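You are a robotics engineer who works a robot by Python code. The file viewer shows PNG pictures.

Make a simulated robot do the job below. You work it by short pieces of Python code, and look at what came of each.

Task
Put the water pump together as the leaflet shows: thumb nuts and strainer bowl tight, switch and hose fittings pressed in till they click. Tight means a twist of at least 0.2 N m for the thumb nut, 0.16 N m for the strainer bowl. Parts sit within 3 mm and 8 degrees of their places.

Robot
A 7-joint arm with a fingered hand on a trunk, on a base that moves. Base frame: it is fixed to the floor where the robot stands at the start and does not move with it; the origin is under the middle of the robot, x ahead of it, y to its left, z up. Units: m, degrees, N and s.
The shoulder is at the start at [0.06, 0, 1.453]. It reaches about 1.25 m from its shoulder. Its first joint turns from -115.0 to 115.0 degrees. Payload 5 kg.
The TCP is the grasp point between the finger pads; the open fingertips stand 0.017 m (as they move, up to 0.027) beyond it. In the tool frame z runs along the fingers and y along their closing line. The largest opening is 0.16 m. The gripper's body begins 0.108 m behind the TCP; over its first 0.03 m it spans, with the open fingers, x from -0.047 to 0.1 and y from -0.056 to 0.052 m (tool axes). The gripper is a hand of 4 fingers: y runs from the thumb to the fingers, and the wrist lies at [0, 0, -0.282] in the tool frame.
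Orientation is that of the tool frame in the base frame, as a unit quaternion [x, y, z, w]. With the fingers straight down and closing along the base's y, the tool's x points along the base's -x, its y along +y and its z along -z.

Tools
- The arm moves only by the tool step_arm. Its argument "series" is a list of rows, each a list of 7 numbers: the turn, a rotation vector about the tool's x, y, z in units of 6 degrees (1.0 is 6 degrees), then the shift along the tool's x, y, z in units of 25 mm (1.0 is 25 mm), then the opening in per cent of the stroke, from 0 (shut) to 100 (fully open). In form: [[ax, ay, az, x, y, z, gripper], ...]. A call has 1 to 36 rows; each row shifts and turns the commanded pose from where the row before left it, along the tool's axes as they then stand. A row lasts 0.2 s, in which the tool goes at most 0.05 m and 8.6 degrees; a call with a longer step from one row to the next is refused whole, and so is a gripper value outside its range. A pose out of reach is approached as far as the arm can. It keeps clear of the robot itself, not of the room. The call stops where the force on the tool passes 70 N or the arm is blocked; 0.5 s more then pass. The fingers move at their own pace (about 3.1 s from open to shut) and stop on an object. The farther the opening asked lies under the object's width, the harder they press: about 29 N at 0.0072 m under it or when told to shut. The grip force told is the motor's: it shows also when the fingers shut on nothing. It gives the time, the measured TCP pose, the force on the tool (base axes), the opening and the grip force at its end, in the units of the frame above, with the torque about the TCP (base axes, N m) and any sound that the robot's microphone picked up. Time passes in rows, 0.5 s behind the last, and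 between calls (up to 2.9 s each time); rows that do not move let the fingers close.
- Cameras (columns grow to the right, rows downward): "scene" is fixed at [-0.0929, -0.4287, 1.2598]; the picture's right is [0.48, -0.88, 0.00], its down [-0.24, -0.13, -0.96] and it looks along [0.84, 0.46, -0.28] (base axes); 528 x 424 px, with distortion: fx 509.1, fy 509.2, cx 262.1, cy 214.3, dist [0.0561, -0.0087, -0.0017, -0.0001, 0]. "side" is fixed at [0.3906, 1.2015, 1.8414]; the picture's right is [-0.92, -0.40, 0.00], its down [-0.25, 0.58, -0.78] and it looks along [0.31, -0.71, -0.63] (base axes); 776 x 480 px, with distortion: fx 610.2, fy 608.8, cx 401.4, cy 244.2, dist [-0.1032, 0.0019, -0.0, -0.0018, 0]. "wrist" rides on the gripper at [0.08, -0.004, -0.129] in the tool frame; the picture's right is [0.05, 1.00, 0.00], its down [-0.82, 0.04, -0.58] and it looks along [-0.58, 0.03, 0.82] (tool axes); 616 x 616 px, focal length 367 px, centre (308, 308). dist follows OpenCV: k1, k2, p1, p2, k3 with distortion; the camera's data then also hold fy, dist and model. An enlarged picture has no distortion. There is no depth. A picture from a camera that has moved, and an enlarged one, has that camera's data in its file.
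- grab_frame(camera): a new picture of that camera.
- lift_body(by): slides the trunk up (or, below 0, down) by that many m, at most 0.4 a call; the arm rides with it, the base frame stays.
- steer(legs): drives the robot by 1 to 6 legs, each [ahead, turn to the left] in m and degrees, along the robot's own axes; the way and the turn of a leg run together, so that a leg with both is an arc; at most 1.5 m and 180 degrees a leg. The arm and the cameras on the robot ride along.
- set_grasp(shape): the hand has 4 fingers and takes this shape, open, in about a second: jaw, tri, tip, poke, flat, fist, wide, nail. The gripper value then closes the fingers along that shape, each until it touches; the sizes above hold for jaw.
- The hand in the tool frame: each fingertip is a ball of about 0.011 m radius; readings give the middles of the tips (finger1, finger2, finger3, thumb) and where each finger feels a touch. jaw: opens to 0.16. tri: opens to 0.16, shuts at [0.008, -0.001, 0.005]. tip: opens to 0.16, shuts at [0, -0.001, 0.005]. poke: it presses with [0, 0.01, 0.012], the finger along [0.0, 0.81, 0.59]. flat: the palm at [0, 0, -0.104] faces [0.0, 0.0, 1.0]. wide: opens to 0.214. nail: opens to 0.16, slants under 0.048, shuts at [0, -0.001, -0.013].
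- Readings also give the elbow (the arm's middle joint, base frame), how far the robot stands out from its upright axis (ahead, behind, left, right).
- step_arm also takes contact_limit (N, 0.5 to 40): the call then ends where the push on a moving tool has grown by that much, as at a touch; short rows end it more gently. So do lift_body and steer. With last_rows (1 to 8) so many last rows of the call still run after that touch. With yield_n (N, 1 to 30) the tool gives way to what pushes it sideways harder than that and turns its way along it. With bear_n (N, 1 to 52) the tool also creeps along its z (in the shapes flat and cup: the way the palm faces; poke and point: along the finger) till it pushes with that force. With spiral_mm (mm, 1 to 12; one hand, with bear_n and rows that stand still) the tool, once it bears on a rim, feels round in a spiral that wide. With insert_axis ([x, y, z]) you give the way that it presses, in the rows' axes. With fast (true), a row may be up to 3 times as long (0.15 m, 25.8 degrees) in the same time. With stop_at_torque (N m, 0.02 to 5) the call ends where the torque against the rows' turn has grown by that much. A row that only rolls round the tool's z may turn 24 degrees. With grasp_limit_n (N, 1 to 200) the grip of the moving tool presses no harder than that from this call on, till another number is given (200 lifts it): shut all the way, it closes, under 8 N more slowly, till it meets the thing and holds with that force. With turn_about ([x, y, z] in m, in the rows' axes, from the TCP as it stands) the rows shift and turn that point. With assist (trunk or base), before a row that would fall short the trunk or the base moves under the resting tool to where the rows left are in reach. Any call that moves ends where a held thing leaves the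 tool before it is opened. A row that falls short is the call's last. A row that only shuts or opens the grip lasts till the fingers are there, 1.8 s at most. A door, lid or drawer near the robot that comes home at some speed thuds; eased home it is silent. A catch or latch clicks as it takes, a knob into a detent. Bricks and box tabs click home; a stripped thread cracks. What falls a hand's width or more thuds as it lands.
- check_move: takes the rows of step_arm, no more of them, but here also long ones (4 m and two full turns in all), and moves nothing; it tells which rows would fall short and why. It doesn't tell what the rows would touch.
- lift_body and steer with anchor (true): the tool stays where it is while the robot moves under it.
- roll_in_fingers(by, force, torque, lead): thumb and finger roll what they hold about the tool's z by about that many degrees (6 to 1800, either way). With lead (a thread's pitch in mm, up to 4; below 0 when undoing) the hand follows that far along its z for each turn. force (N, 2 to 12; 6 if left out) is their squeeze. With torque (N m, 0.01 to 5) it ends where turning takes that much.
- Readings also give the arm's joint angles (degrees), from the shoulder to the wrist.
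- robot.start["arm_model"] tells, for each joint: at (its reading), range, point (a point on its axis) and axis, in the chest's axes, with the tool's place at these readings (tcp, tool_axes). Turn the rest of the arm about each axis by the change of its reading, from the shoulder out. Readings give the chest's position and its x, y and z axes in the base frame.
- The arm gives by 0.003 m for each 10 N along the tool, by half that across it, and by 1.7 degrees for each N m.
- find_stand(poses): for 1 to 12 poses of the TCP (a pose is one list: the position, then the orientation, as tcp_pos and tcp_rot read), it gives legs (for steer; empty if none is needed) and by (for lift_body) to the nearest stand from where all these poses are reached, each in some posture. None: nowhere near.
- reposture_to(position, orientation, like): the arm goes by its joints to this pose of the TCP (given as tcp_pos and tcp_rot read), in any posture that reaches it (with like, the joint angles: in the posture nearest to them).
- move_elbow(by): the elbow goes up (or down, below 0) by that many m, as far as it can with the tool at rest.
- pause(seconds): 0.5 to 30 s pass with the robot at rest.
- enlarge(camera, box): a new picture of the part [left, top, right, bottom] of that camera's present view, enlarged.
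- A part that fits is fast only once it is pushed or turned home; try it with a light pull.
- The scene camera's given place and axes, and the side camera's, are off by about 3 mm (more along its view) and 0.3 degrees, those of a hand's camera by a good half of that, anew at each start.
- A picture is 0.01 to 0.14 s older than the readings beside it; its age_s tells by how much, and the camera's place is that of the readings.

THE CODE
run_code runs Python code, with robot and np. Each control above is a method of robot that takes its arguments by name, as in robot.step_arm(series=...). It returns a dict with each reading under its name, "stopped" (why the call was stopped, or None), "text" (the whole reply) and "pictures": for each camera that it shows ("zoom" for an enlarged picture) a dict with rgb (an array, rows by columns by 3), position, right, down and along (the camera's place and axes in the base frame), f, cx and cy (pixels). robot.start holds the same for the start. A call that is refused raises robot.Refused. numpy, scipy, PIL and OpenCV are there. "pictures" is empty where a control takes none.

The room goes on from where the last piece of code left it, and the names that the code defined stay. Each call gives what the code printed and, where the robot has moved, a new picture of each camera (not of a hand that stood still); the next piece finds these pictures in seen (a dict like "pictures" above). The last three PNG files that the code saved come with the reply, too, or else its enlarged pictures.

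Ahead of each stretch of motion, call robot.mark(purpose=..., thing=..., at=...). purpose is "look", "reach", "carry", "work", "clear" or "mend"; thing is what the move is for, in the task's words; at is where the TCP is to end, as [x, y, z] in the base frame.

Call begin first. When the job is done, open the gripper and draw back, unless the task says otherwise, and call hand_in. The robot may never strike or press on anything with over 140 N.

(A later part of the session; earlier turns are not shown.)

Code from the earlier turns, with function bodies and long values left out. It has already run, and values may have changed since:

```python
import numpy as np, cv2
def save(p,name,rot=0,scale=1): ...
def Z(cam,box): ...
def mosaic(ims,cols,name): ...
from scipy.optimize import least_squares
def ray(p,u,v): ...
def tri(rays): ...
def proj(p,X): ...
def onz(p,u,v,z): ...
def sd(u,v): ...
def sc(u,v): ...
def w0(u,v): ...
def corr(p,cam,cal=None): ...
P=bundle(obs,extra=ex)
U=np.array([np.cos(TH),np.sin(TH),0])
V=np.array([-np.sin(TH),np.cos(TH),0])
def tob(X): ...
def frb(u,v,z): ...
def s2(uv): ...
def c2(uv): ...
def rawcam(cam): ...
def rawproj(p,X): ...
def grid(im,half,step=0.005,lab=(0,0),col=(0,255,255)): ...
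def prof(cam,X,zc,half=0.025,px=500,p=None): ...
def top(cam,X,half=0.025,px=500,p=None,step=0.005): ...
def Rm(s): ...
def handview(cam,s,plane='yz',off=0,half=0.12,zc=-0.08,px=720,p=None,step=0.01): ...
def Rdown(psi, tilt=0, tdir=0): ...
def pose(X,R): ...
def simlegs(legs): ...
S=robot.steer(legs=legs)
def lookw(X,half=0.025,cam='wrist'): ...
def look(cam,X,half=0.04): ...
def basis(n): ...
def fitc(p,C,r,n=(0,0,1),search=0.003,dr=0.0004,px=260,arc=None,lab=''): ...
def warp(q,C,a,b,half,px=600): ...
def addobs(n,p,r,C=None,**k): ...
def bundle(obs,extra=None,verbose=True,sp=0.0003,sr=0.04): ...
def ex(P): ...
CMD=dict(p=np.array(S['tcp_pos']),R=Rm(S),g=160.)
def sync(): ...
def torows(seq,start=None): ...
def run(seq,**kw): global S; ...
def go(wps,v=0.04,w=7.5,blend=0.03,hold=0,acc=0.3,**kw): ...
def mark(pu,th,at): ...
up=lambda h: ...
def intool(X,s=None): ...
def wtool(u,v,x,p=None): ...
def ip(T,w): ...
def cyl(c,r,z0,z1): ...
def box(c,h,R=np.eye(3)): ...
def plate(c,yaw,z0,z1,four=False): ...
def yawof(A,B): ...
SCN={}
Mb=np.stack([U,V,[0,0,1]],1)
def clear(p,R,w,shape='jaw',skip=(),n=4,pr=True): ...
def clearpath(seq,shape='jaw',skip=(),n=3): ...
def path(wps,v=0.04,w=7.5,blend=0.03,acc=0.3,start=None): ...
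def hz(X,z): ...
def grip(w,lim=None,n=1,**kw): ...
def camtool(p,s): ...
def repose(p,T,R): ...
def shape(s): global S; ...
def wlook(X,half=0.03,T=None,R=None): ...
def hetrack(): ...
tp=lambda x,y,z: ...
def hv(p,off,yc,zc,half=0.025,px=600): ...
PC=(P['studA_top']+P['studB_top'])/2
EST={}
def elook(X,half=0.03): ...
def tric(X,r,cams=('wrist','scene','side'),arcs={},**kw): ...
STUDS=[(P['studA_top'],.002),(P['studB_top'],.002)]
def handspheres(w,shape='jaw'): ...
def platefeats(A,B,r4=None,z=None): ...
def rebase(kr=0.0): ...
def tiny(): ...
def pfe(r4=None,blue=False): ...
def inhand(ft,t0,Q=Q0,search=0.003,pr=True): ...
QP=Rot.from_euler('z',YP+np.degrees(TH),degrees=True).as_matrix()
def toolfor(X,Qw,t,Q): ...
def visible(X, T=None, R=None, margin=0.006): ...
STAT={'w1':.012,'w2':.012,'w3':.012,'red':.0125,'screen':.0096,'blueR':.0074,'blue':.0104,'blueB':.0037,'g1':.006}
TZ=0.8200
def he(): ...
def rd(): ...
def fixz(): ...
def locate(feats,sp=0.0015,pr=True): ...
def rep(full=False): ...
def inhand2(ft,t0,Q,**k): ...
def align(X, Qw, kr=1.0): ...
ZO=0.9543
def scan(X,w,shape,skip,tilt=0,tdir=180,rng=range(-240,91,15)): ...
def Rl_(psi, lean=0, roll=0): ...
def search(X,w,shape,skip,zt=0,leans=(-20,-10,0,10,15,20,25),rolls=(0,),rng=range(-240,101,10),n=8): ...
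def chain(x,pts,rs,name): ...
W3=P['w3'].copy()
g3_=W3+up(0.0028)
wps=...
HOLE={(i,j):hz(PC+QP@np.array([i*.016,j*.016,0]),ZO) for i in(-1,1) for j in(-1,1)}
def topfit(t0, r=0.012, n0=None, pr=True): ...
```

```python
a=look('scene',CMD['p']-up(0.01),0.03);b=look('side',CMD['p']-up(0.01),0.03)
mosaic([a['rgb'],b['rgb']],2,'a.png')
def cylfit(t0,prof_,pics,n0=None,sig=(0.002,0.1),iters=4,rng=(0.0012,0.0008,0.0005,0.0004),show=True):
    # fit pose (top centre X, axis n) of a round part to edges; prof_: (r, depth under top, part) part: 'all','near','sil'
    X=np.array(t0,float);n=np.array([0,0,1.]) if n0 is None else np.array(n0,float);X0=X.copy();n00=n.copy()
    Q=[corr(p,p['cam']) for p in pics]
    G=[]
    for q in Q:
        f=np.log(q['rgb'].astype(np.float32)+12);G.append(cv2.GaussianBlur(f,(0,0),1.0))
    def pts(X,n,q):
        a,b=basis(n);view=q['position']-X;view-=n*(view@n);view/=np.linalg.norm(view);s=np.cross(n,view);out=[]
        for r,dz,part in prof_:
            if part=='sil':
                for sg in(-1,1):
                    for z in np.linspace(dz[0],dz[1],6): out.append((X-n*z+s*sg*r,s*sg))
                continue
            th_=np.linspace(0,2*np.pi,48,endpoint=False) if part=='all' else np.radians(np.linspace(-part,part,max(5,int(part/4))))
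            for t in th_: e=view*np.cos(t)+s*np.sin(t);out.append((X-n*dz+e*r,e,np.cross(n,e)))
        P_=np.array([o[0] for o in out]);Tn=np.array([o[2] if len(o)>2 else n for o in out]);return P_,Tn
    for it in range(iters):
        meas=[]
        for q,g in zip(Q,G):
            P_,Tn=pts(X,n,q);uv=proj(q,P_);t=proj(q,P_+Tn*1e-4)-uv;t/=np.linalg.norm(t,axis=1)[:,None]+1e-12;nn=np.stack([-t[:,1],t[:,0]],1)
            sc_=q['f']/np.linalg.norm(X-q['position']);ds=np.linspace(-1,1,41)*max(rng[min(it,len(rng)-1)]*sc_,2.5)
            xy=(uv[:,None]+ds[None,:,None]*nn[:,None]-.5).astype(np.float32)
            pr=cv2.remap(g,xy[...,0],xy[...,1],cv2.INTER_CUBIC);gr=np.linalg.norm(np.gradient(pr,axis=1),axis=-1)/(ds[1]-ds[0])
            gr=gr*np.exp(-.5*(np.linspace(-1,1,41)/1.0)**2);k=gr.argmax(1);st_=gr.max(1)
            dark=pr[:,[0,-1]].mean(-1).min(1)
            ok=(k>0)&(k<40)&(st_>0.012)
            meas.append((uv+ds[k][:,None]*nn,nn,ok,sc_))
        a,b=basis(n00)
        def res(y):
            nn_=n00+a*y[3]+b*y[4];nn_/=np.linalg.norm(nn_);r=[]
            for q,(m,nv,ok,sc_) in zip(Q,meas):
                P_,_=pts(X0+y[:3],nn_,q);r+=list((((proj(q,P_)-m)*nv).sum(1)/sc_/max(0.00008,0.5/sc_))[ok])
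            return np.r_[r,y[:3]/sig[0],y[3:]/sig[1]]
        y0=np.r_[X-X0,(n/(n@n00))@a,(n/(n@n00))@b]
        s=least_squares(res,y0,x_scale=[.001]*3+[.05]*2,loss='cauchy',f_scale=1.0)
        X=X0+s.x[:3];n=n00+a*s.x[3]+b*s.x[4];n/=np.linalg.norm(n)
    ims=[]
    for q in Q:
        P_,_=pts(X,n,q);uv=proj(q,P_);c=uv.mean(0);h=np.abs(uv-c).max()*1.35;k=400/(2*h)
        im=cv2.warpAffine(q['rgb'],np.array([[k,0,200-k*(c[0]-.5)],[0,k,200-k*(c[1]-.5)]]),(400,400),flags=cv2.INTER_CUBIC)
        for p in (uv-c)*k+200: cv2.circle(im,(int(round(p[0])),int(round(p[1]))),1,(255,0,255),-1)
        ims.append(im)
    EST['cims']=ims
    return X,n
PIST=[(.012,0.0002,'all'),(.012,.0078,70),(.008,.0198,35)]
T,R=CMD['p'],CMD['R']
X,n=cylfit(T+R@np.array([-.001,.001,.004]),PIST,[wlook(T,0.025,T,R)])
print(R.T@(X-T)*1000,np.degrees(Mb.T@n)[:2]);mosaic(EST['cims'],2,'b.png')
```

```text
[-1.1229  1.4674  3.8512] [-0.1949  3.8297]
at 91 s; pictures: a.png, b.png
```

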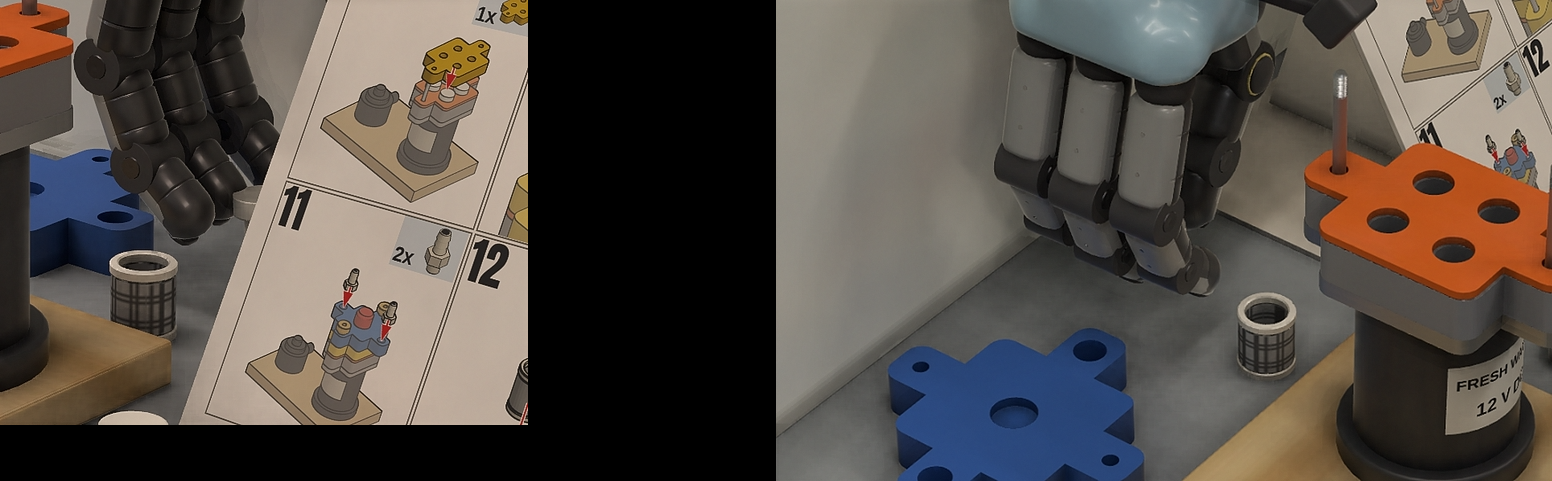

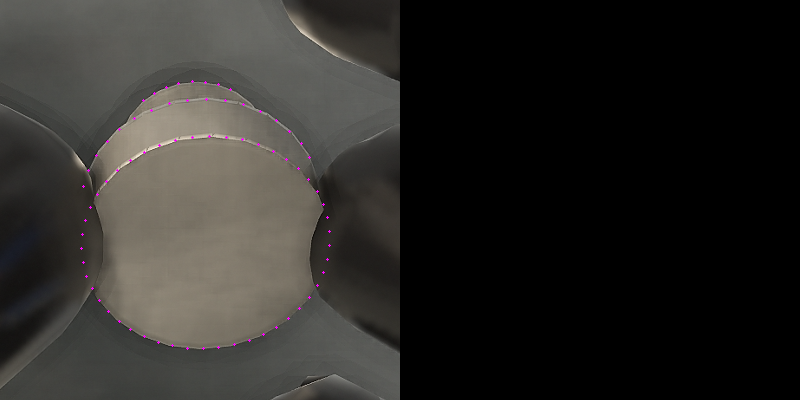

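```python
th=R.T@(X-T);nh=R.T@n
SCN.pop('w3')
def hoverfor(H,L,gap,R):
    return H+up(gap)-R@(th-nh*L)
Rp=Rdown(0);Th=hoverfor(HOLE[1,1],.020,0.004,Rp);print(tob(Th))
wps=[(frb(0.16,0.004,0.90),),(frb(0.145,0.02,0.98),),(frb(0.11,0.025,1.045),Rp),(hz(Th,1.04),),(Th,)]
seq=path(wps,v=[.02,.035,.035,.035,.02],blend=[0.02,0.04,0.03,0.025]);c=clearpath(seq,n=5);print(len(seq),c)
if c[0][0]>4:
    run(seq)
    HF=lambda ks:[(HOLE[k],.0086) for k in ks]
    locate(STUDS);T,R=EST['T'],EST['R']
    X,n=cylfit(T+R@th,PIST,[elook(T,0.025)],n0=R@nh);th=R.T@(X-T);nh=R.T@n
    print(th*1000,np.degrees(Mb.T@n)[:2],'bottom',tob(X-n*.02)*1000,'hole',tob(HOLE[1,1])*1000)
    mosaic(EST['ims']+EST['cims'],3,'b.png');save(look('scene',HOLE[1,1]+up(.01),0.04),'a.png')
```

```text
[0.0151 0.0162 0.9821]
14 [(8.1, 'wall', 'box', 0), (8.6, 'stack', 'nail', 13), (9.3, 'leaflet', 'palm', 0), (14.7, 'screen', 'f1_2', 0), (14.9, 'studB', 'cam', 1)]
t 93.9 tcp [ 15.2  14.9 983.1] err [ 0.1 -1.3  1. ] [-0.03  0.23  0.06] F [-0.2, -0.1, 0.2] M [0.02, -0.02, -0.01] w 0.0169 ff 2.8 elbow [-0.08  0.05  1.72]
    fingertips: [[0.0296, 0.0157, 0.0058], [-0.0002, 0.0194, 0.0068], [-0.0302, 0.0161, 0.0061], [0.0007, -0.0231, 0.0041]]
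    touch: [-, [-0.0001, 0.0121, 0.0067], -, [0.0, -0.0122, 0.0045]]
    joint angles: [10.1, 53.2, -3.7, 120.7, 25.0, 7.2, -117.3]
EST [ 15.    15.59 982.44] -cmd [-0.09 -0.63  0.34] -read [-0.2  0.7 -0.7] rot-cmd [ 0.02  0.26 -0.03] res 0.01 r [2.0, 2.0]
[-1.1229  1.4674  3.8512] [0.271  3.8147] bottom [ 16.011   15.7243 958.6305] hole [ 16.212   16.3453 954.3   ]
at 94 s; pictures: scene, wrist, side, b.png, a.png
```

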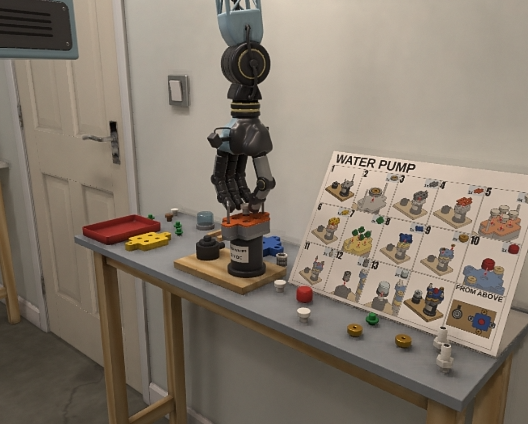

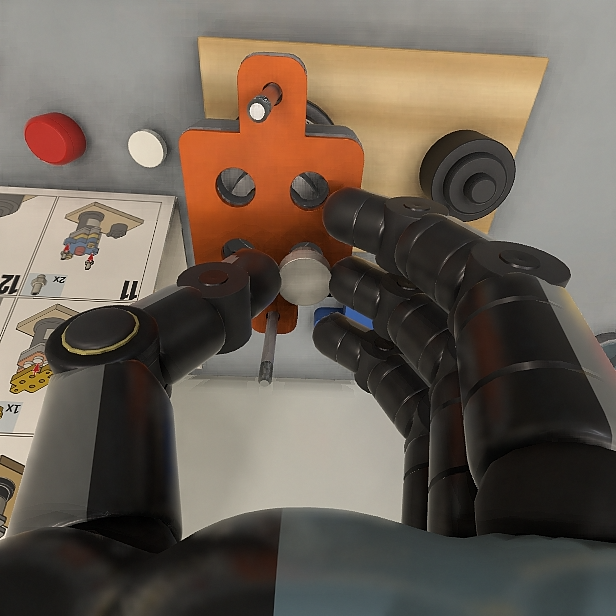

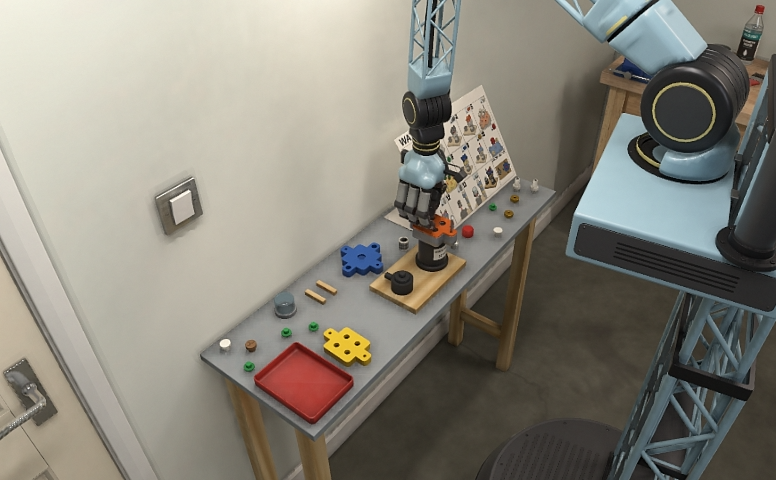

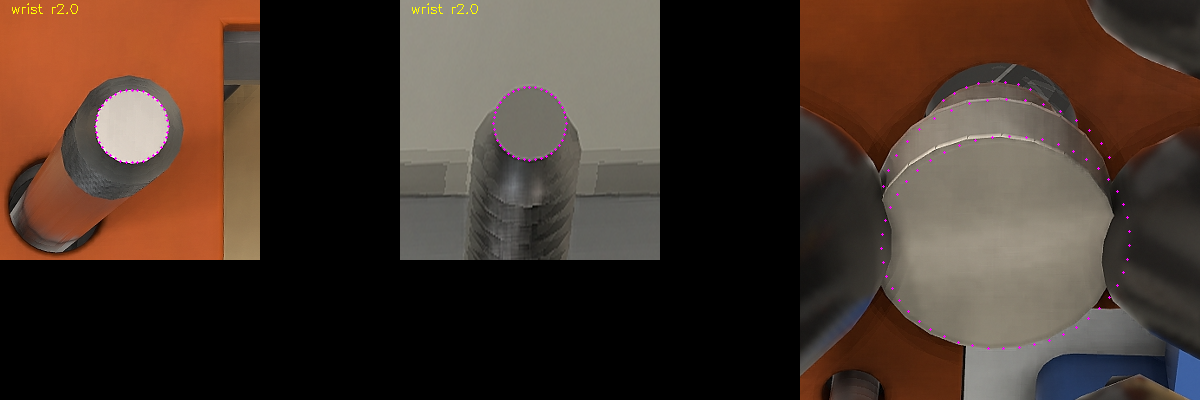

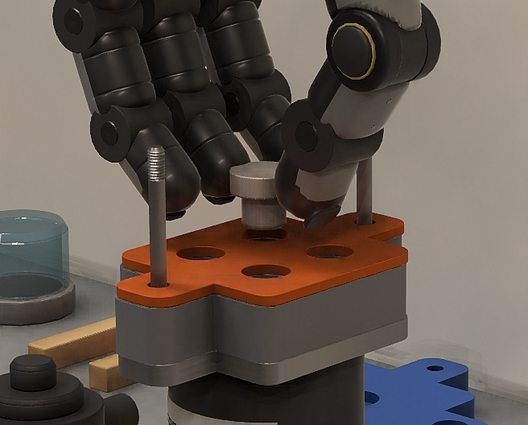

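```python
def cylfit(t0,prof_,pics,n0=None,sig=(0.003,0.1),rng=(0.002,0.0015,0.001,0.0006,0.0004),mask=None):
    X=np.array(t0,float);n=np.array([0,0,1.]) if n0 is None else np.array(n0,float);X0=X.copy();n00=n.copy()
    Q=[corr(p,p['cam']) for p in pics];G=[cv2.GaussianBlur(np.log(q['rgb'].astype(np.float32)+12),(0,0),1.0) for q in Q]
    def pts(X,n,q):
        view=q['position']-X;view-=n*(view@n);view/=np.linalg.norm(view);s=np.cross(n,view);Ps=[];Ts=[]
        for r,dz,part in prof_:
            if part=='sil':
                for sg in(-1,1):
                    for z in np.linspace(dz[0],dz[1],6): Ps.append(X-n*z+s*sg*r);Ts.append(n)
                continue
            th_=np.linspace(0,2*np.pi,48,endpoint=False) if part=='all' else np.radians(np.linspace(-part,part,max(5,int(part/4))))
            for t in th_: e=view*np.cos(t)+s*np.sin(t);Ps.append(X-n*dz+e*r);Ts.append(np.cross(n,e))
        return np.array(Ps),np.array(Ts)
    # fingertip balls hide edges
    Tt,Rt=EST.get('Tm',CMD['p']),EST.get('Rm',CMD['R'])
    tips=[(Tt+Rt@np.array(t),r) for t,r in zip(S['fingertips'],(.0115,.0115,.0115,.0135))]
    def hidden(P_,q):
        d=P_-q['position'];L=np.linalg.norm(d,axis=1);d=d/L[:,None];h=np.zeros(len(P_),bool)
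        for c,r in tips:
            s=np.clip(d@(c-q['position']),0,L+.004);h|=np.linalg.norm(q['position']+d*s[:,None]-c,axis=1)<r+.001
        return h
    for rg in rng:
        meas=[]
        for q,g in zip(Q,G):
            P_,Tn=pts(X,n,q);uv=proj(q,P_);t=proj(q,P_+Tn*1e-4)-uv;t/=np.linalg.norm(t,axis=1)[:,None]+1e-12;nn=np.stack([-t[:,1],t[:,0]],1)
            sc_=q['f']/np.linalg.norm(X-q['position']);ds=np.linspace(-1,1,61)*max(rg*sc_,2.5)
            xy=(uv[:,None]+ds[None,:,None]*nn[:,None]-.5).astype(np.float32)
            pr=cv2.remap(g,xy[...,0],xy[...,1],cv2.INTER_CUBIC);gr=np.linalg.norm(np.gradient(pr,axis=1),axis=-1)/(ds[1]-ds[0])
            gr=gr*np.exp(-.5*(np.linspace(-1,1,61)/0.8)**2);k=gr.argmax(1)
            ok=(k>0)&(k<60)&(gr.max(1)>0.01)&~hidden(P_,q)
            meas.append((uv+ds[k][:,None]*nn,nn,ok,sc_))
        a,b=basis(n)
        def upd(y): m=n+a*y[3]+b*y[4];return X+y[:3],m/np.linalg.norm(m)
        def res(y):
            Xn,nn_=upd(y);r=[]
            for q,(m,nv,ok,sc_) in zip(Q,meas):
                P_,_=pts(Xn,nn_,q);r+=list((((proj(q,P_)-m)*nv).sum(1)/sc_/max(0.00008,0.5/sc_,rg*.2))[ok])
            return np.r_[r,(Xn-X0)/sig[0],(nn_-n00)/sig[1]]
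        s=least_squares(res,np.zeros(5),x_scale=[.001]*3+[.05]*2,loss='cauchy',f_scale=1.0);X,n=upd(s.x)
    ims=[]
    for q,m in zip(Q,meas):
        P_,_=pts(X,n,q);uv=proj(q,P_);c=uv.mean(0);h=np.abs(uv-c).max()*1.45;k=400/(2*h)
        im=cv2.warpAffine(q['rgb'],np.array([[k,0,200-k*(c[0]-.5)],[0,k,200-k*(c[1]-.5)]]),(400,400),flags=cv2.INTER_CUBIC)
        for p,o in zip((uv-c)*k+200,m[2]): cv2.circle(im,(int(round(p[0])),int(round(p[1]))),1,(255,0,255) if o else (0,160,255),-1)
        ims.append(im)
    EST['cims']=ims
    return X,n
def held(prof_,L,H=None,cams=('wrist','scene'),half=0.025,**k):
    global th,nh
    fresh=EST.get('t')==S['clock'];T,R=(EST['T'],EST['R']) if fresh else (CMD['p'],CMD['R'])
    EST['Tm'],EST['Rm']=T,R;X=T+R@th
    pics=[wlook(X-up(L/3),half,T,R) if c=='wrist' else look(c,X-up(L/2),half) for c in cams]
    X,n=cylfit(X,prof_,pics,n0=R@nh,**k);th=R.T@(X-T);nh=R.T@n
    print('held',np.round(th*1000,2),'tilt u,v',np.round(np.degrees(Mb.T@n)[:2],1),*(() if H is None else ('bottom-hole',np.round(Mb.T@(X-n*L-H)*1000,2))))
    return X,n
X,n=held(PIST,.02,HOLE[1,1],cams=('wrist',));a=EST['cims']
X,n=held(PIST+[(.008,(.013,.019),'sil')],.02,HOLE[1,1]);mosaic(a+EST['cims'],3,'a.png')
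for k in((-1,-1),(-1,1)):
    f=fitc(elook(HOLE[k],0.017),HOLE[k],.0086);print(k,Mb.T@(f['X']-HOLE[k])*1000,f['r'])
```

```text
held [-0.98  0.38  3.5 ] tilt u,v [1.  1.3] bottom-hole [-0.6  -0.82  4.65]
held [-0.81  0.38  3.19] tilt u,v [0.9 0.3] bottom-hole [-0.73 -0.47  4.95]
(-1, -1) [0.26 0.08 0.  ] 0.00856
(-1, 1) [0.3  0.11 0.  ] 0.00852
at 94 s; pictures: a.png
```

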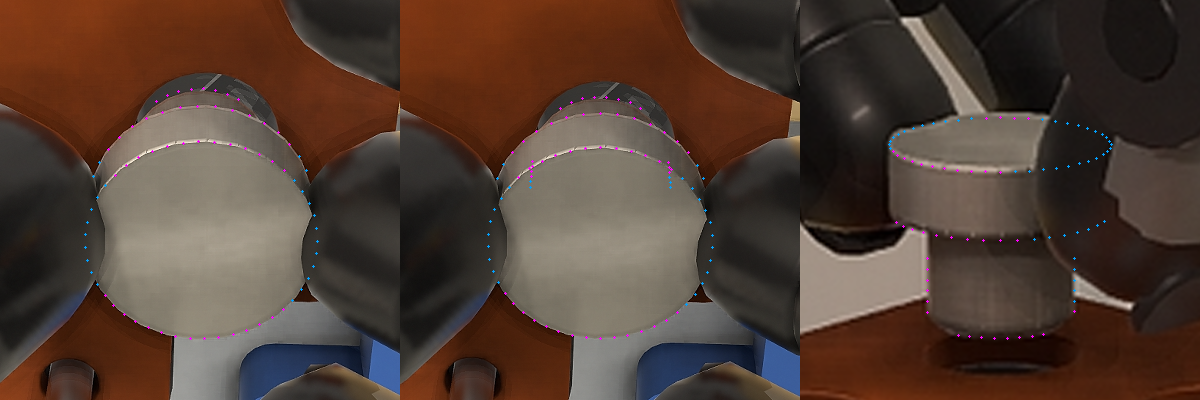

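```python
for k in HOLE: HOLE[k]=HOLE[k]+Mb@np.array([.0002,.0001,0])
rebase()
a=CMD['p']+Mb@np.array([.0009,.0007,0])
go([(a-up(0.003),),(hz(a,ZO+0.0193),)],v=[.002,.002],blend=0.001,contact_limit=2.5)
if S['stopped']: fixz()
locate(STUDS)
X,n=held(PIST[:2]+[(.008,(.011,.015),'sil')],.02,HOLE[1,1]);mosaic(EST['cims'],3,'a.png')
```

```text
t 95.6 tcp [ 15.6  16.2 974.8] err [-0.3 -0.   1.2] [-0.03  0.23  0.06] F [-0.5, 0.3, 0.3] M [0.01, 0.01, 0.0] w 0.0172 ff 4.3 elbow [-0.07  0.04  1.71]
    fingertips: [[0.0296, 0.0157, 0.0058], [-0.0002, 0.0194, 0.0068], [-0.0302, 0.0161, 0.0061], [-0.0001, -0.022, 0.0037]]
    touch: [-, [-0.0001, 0.012, 0.0074], -, [-0.0015, -0.0123, 0.0062]]
    joint angles: [10.3, 54.1, -3.4, 120.2, 24.9, 6.7, -117.1]
    stopped in row 5: the force on the tool changed by as much as was asked; the commanded pose now lies on the row's line, as far along as the tool got
EST [ 16.04  16.45 974.25] -cmd [ 0.14  0.16 -0.55] -read [ 0.4  0.2 -0.5] rot-cmd [ 0.05  0.28 -0.04] res 0.02 r [2.0, 2.0]
held [-0.82  0.42  3.13] tilt u,v [2.  2.3] bottom-hole [-0.25 -0.38 -3.16]
at 96 s; pictures: scene, wrist, side, a.png
```

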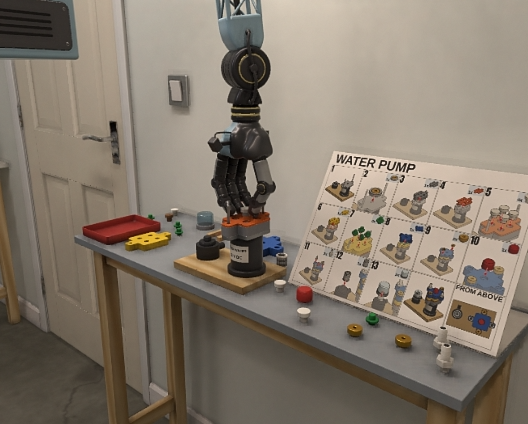

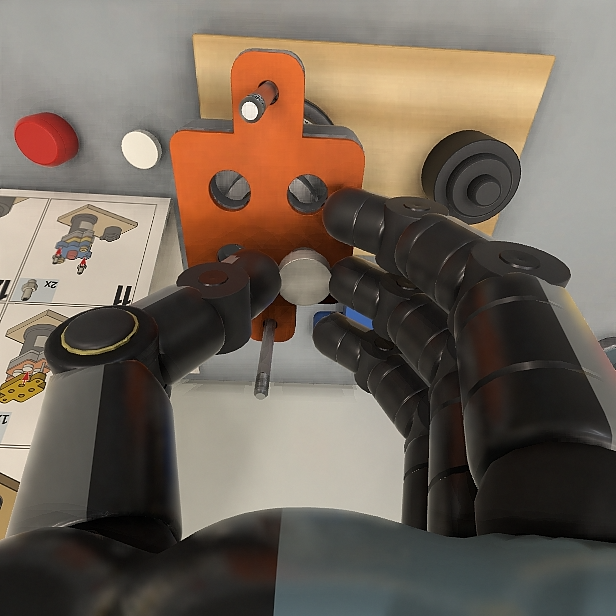

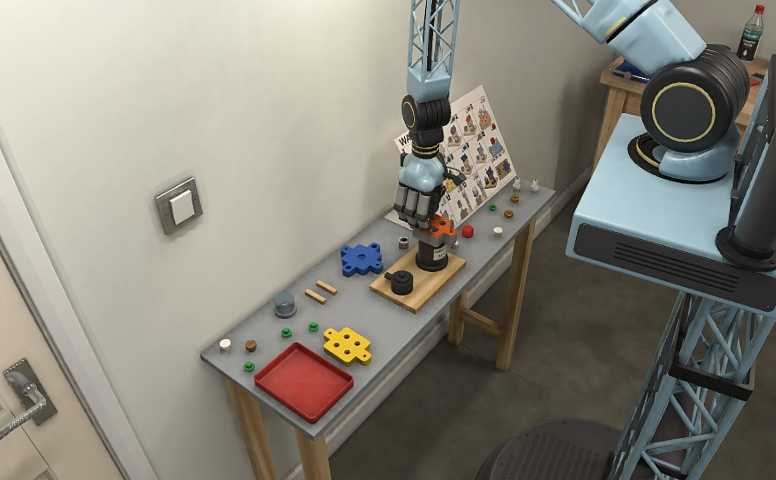

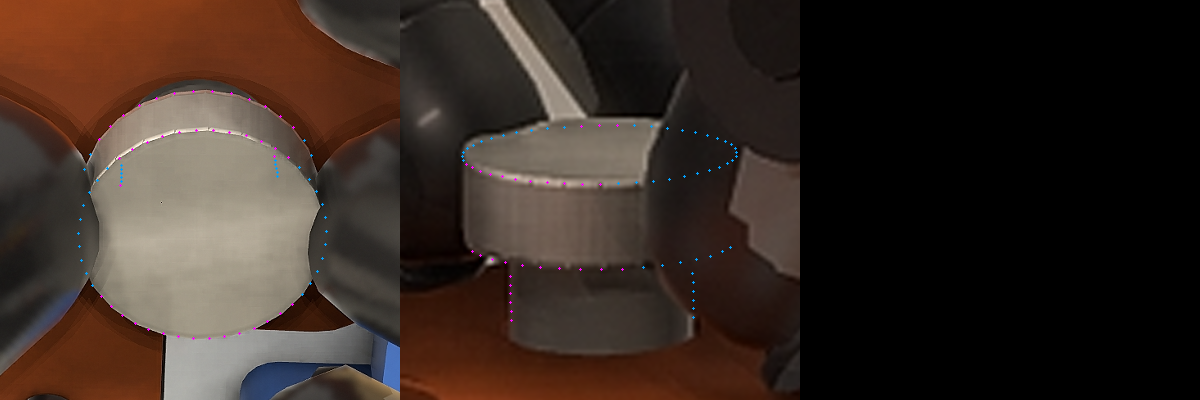

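```python
ims=[]
for k in((-1,-1),(-1,1)):
    p=elook(HOLE[k],0.014);f=fitc(p,HOLE[k],.0085,search=0.001);print(k,'orange',tob(f['X'])*1000,f['r'])
    ims.append(grid(warp(corr(p,'wrist'),HOLE[k]-up(.003),-V,U,0.012,720),0.012,0.002))
mosaic(ims,2,'a.png')
mosaic([top('side',hz(PC,ZO),0.07,700),prof('scene',PC-U*.052,0.945,0.03,700)],2,'b.png')
```

```text
(-1, -1) orange [-15.5157 -15.6669 954.3   ] 0.00854
(-1, 1) orange [-15.5379  16.333  954.3   ] 0.0085
at 96 s; pictures: a.png, b.png
```

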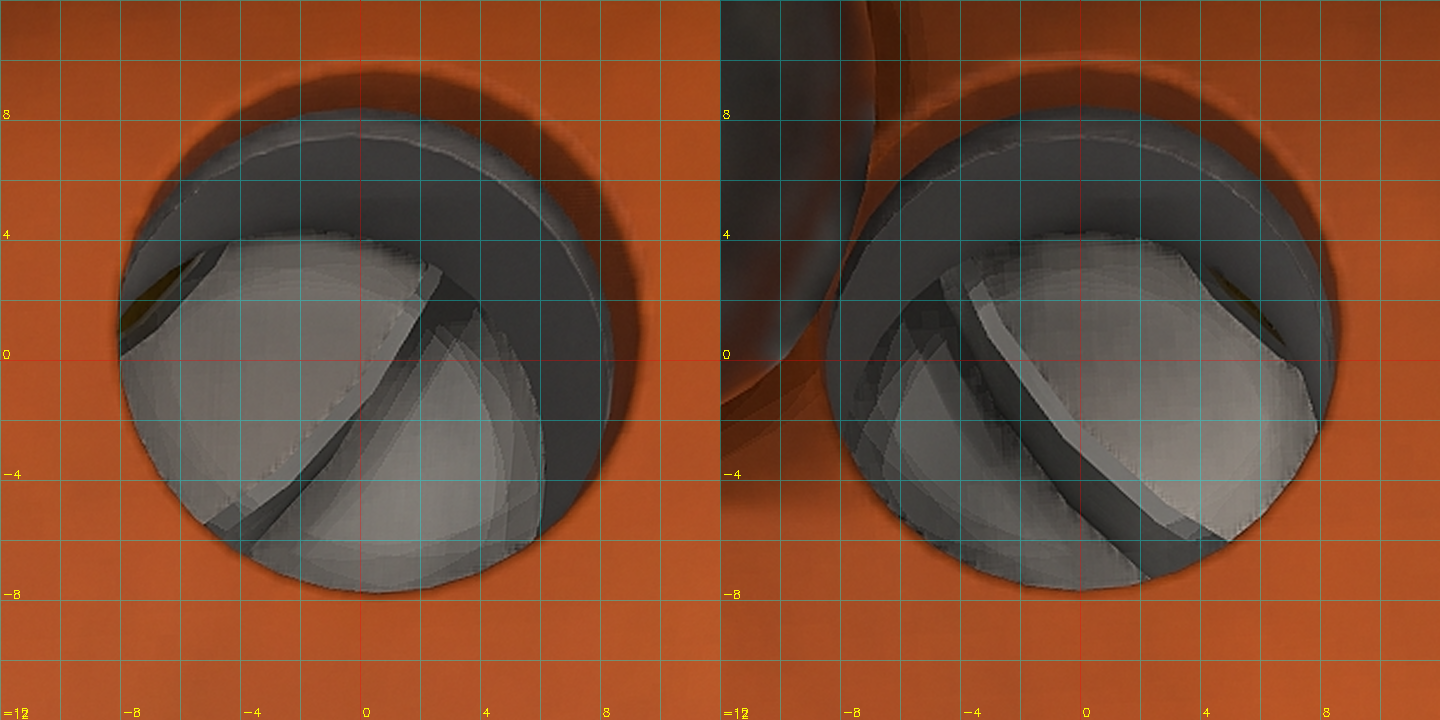

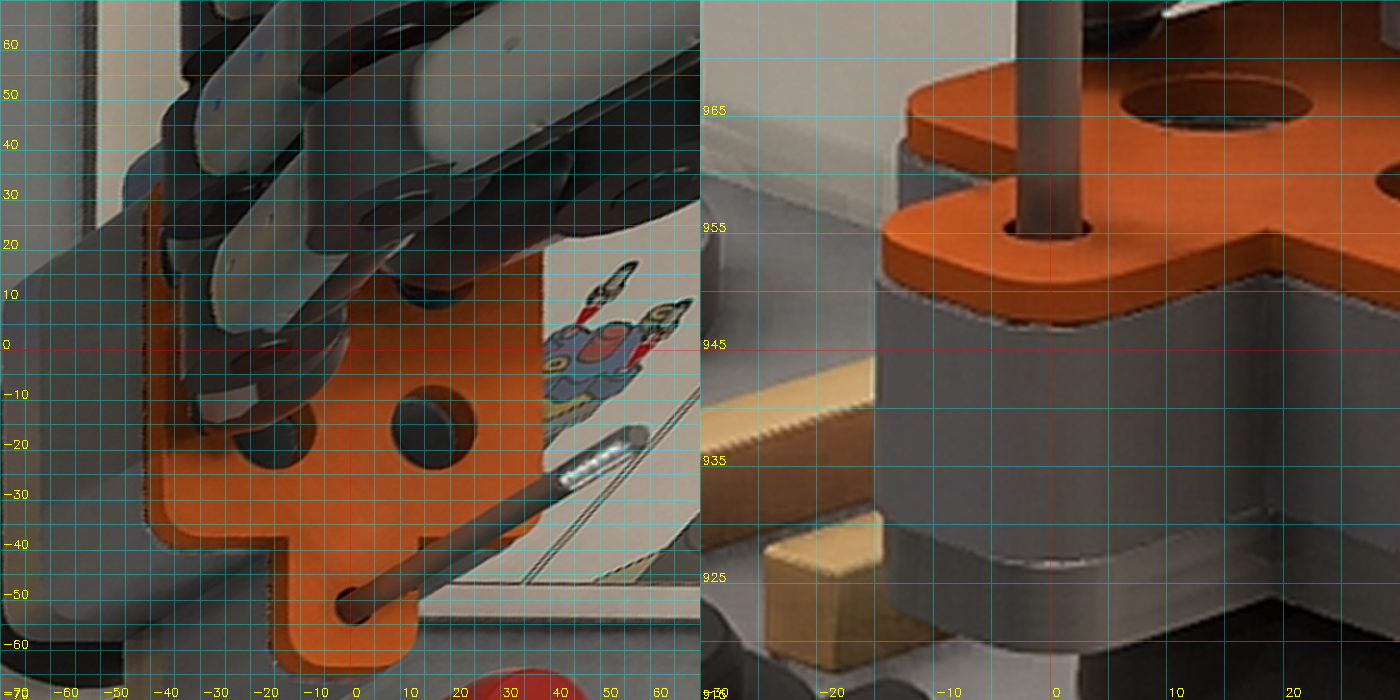

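```python
rebase()
mark('work','white piston',CMD['p']-U*0.0012)
go([(CMD['p']+Mb@np.array([-.0013,.0004,0]),)],v=0.001)
locate(STUDS)
X,n=held(PIST[:2]+[(.008,(.011,.015),'sil')],.02,HOLE[1,1])
def ledge():
    ims=[]
    for k in((-1,-1),(-1,1)):
        p=elook(HOLE[k],0.014);f=fitc(p,HOLE[k],.0085,search=0.0015);print(k,'orange',tob(f['X'])*1000,f['r'])
        ims.append(grid(warp(corr(p,'wrist'),HOLE[k]-up(.003),-V,U,0.012,480),0.012,0.002))
    return ims
mosaic(ledge()+EST['cims'],4,'a.png')
```

```text
t 96.4 tcp [ 15.   15.9 975.6] err [ 0.2 -1.   1.3] [-0.03  0.23  0.06] F [-0.1, 0.0, 0.5] M [-0.03, -0.01, -0.04] w 0.0172 ff 4.3 elbow [-0.07  0.04  1.71]
    fingertips: [[0.0296, 0.0157, 0.0058], [-0.0002, 0.0194, 0.0068], [-0.0302, 0.0161, 0.0061], [-0.0001, -0.022, 0.0037]]
    touch: [-, [-0.0001, 0.0114, 0.007], -, [-0.0006, -0.0119, 0.0045]]
    joint angles: [10.4, 54.1, -3.3, 120.3, 24.8, 6.6, -117.1]
EST [ 14.98  16.5  974.27] -cmd [ 0.24 -0.35  0.02] -read [-0.   0.6 -1.3] rot-cmd [-0.    0.3  -0.06] res 0.02 r [2.0, 2.0]
held [-0.7   0.51  2.98] tilt u,v [0.9 2.5] bottom-hole [-1.08 -0.31 -2.99]
(-1, -1) orange [-15.5257 -15.7269 954.3   ] 0.00854
(-1, 1) orange [-15.5079  16.303  954.3   ] 0.00854
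at 96 s; pictures: scene, wrist, side, a.png
```

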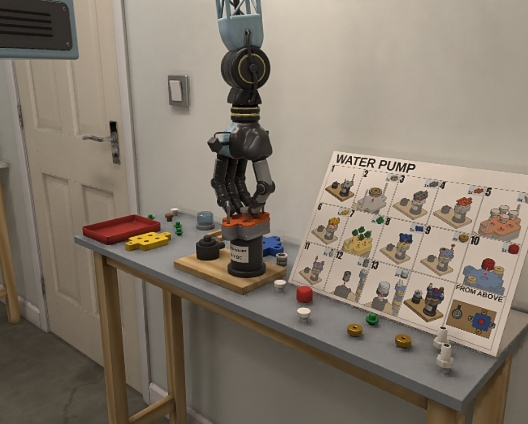

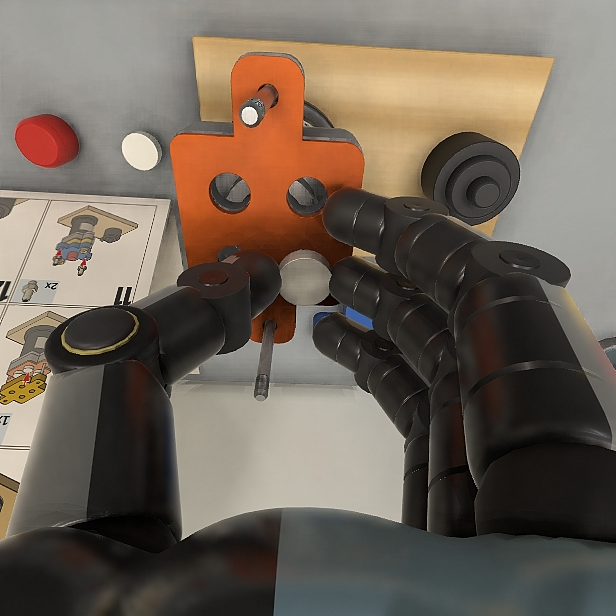

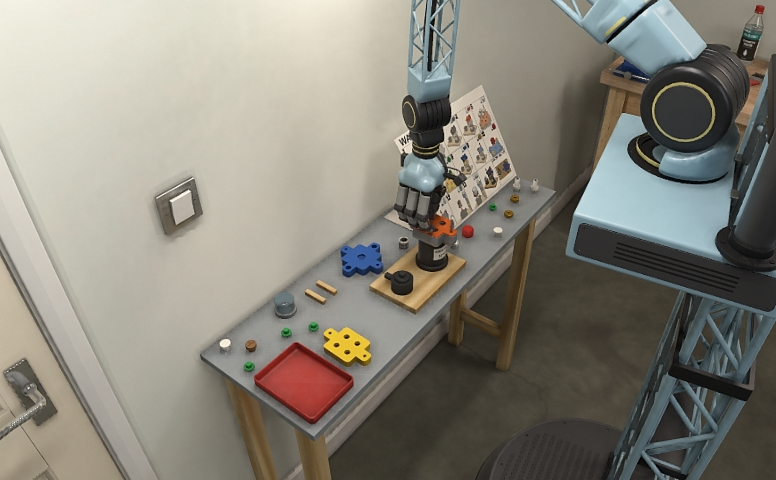

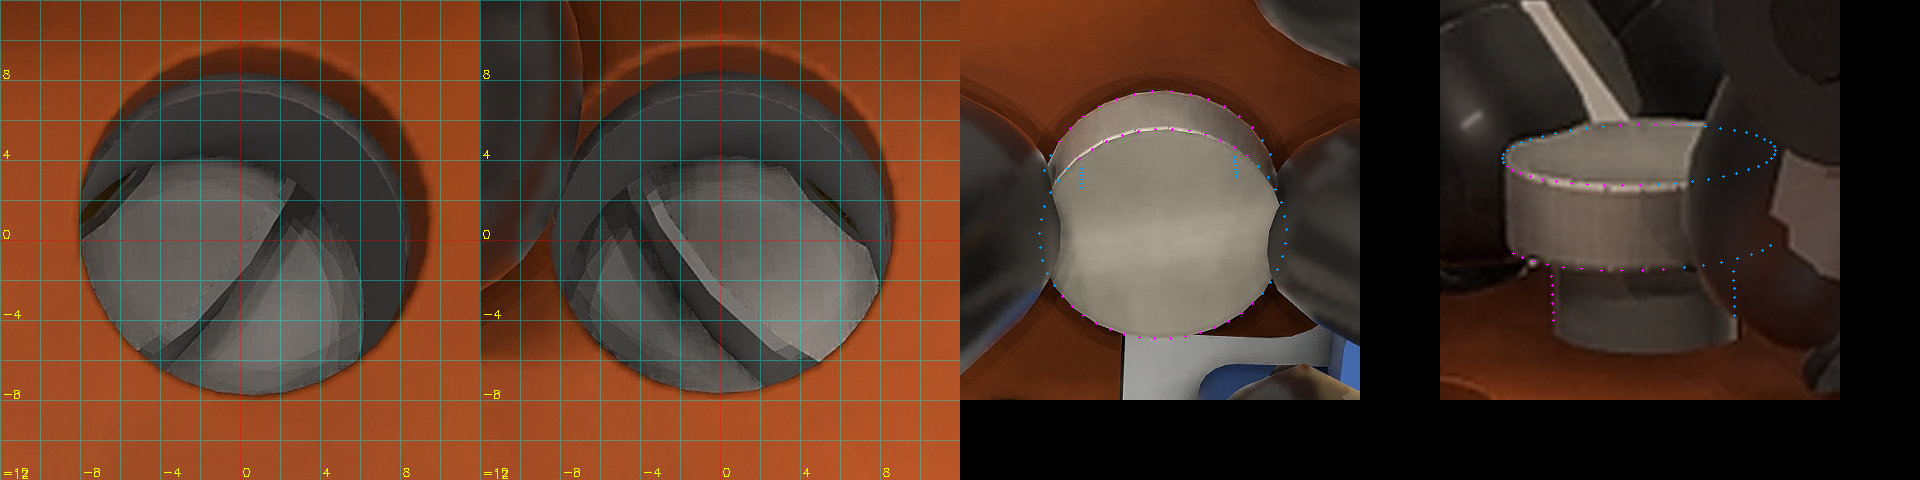

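```python
rebase()
go([(CMD['p']+Mb@np.array([-.0012,.0002,0]),)],v=0.001)
locate(STUDS)
X,n=held(PIST[:2]+[(.008,(.011,.015),'sil')],.02,HOLE[1,1])
mosaic(ledge()+EST['cims'],4,'a.png')
```

```text
t 97.1 tcp [ 14.4  16.3 974.8] err [ 0.6 -0.4  0.5] [-0.03  0.23  0.06] F [0.5, -0.4, 0.5] M [0.01, 0.0, -0.01] w 0.0151 ff 0.8 elbow [-0.07  0.04  1.71]
    fingertips: [[0.0296, 0.0157, 0.0058], [-0.0002, 0.019, 0.0073], [-0.0302, 0.0161, 0.0061], [0.0, -0.0207, 0.0041]]
    touch: [-, -, -, [-0.0055, -0.0235, 0.017]]
    joint angles: [10.4, 54.1, -3.2, 120.5, 24.8, 6.4, -117.1]
EST [ 13.82  16.77 974.32] -cmd [0.04 0.07 0.05] -read [-0.5  0.4 -0.5] rot-cmd [ 0.    0.25 -0.03] res 0.01 r [2.0, 2.0]
held [-0.76  0.39  3.65] tilt u,v [-2.9  3.3] bottom-hole [-0.84 -0.43 -3.58]
(-1, -1) orange [-15.4857 -15.6569 954.3   ] 0.00854
(-1, 1) orange [-15.5079  16.383  954.3   ] 0.00854
at 97 s; pictures: scene, wrist, side, a.png
```

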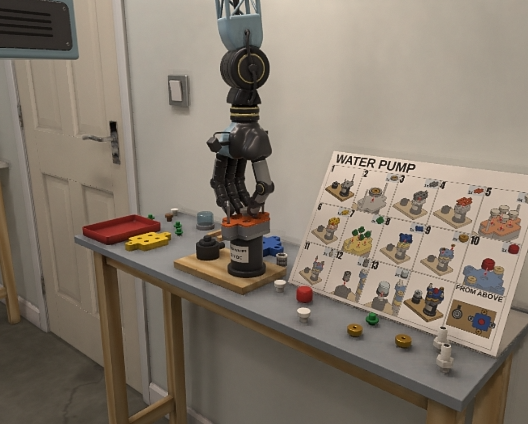

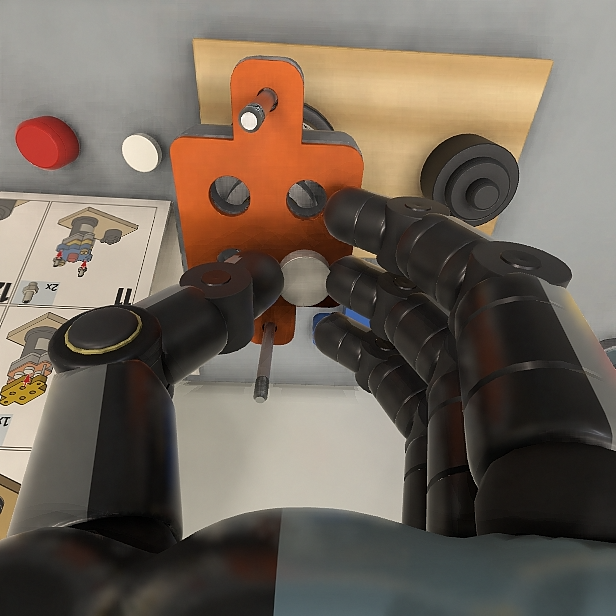

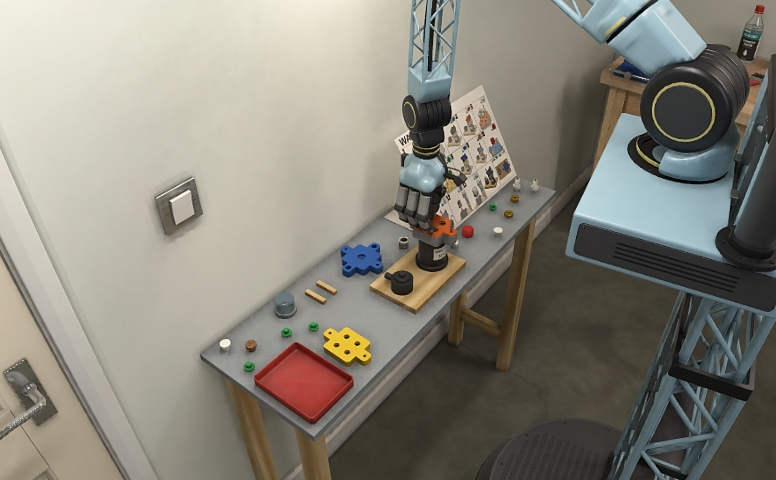

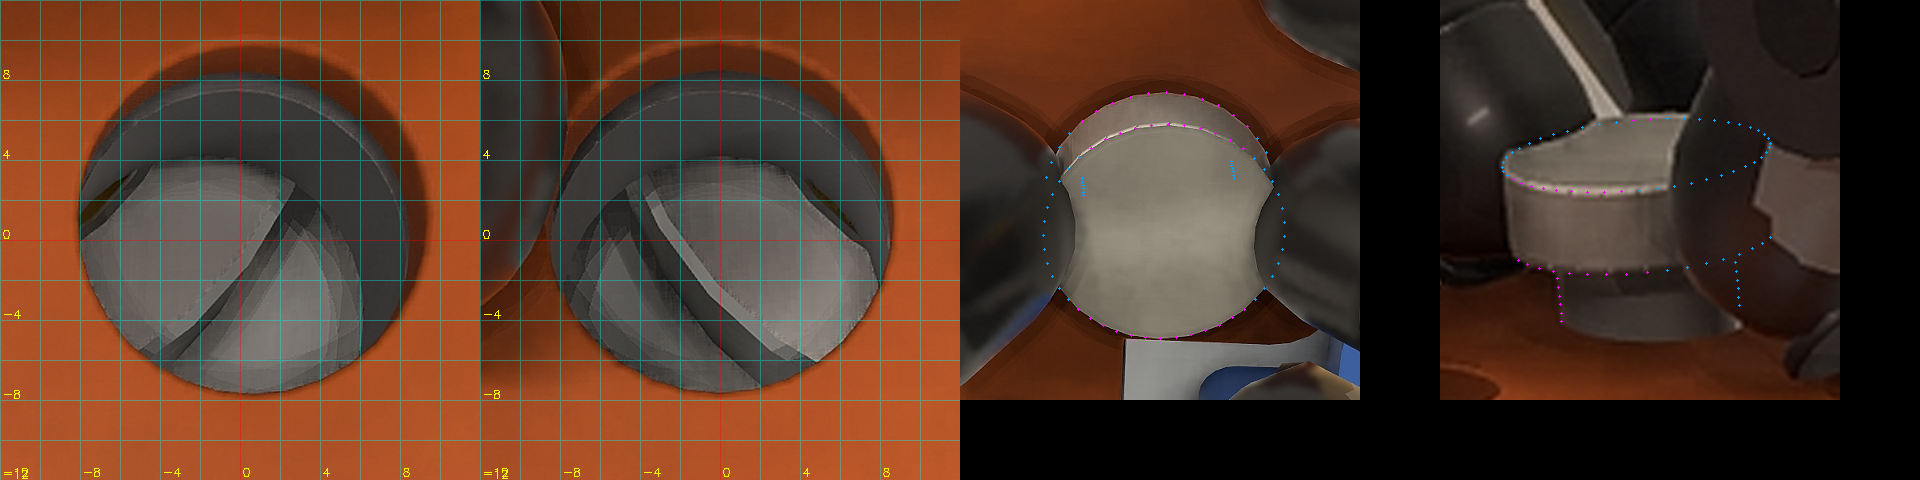

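```python
rebase()
mark('clear','white piston',CMD['p']+up(0.02))
go([(CMD['p']+up(0.001),None,30),(CMD['p']+up(0.018),)],v=[0.002,0.008],blend=0.001,grasp_limit_n=200)
locate(STUDS)
mosaic([prof('scene',HOLE[1,1],0.965,0.025,600),elook(HOLE[1,1]+up(.01),0.025)['rgb']]+ledge(),2,'a.png')
```

```text
t 99.1 tcp [ 13.7  17.4 993.4] err [-0.1  0.7  1.1] [-0.03  0.23  0.06] F [-0.2, 0.5, 0.7] M [0.0, 0.01, 0.0] w 0.0292 ff 0.2 elbow [-0.08  0.05  1.73]
    fingertips: [[0.0299, 0.025, 0.0056], [0.0001, 0.0259, 0.007], [-0.0302, 0.0247, 0.0055], [0.0002, -0.0276, 0.0045]]
    joint angles: [9.8, 51.9, -3.9, 121.4, 24.4, 7.8, -116.5]
EST [ 13.43  17.06 992.34] -cmd [-0.39  0.29  0.02] -read [-0.3 -0.4 -1.1] rot-cmd [ 0.05  0.28 -0.05] res 0.02 r [2.0, 2.0]
(-1, -1) orange [-15.5657 -15.6969 954.3   ] 0.00854
(-1, 1) orange [-15.5479  16.343  954.3   ] 0.00854
at 99 s; pictures: scene, wrist, side, a.png
```

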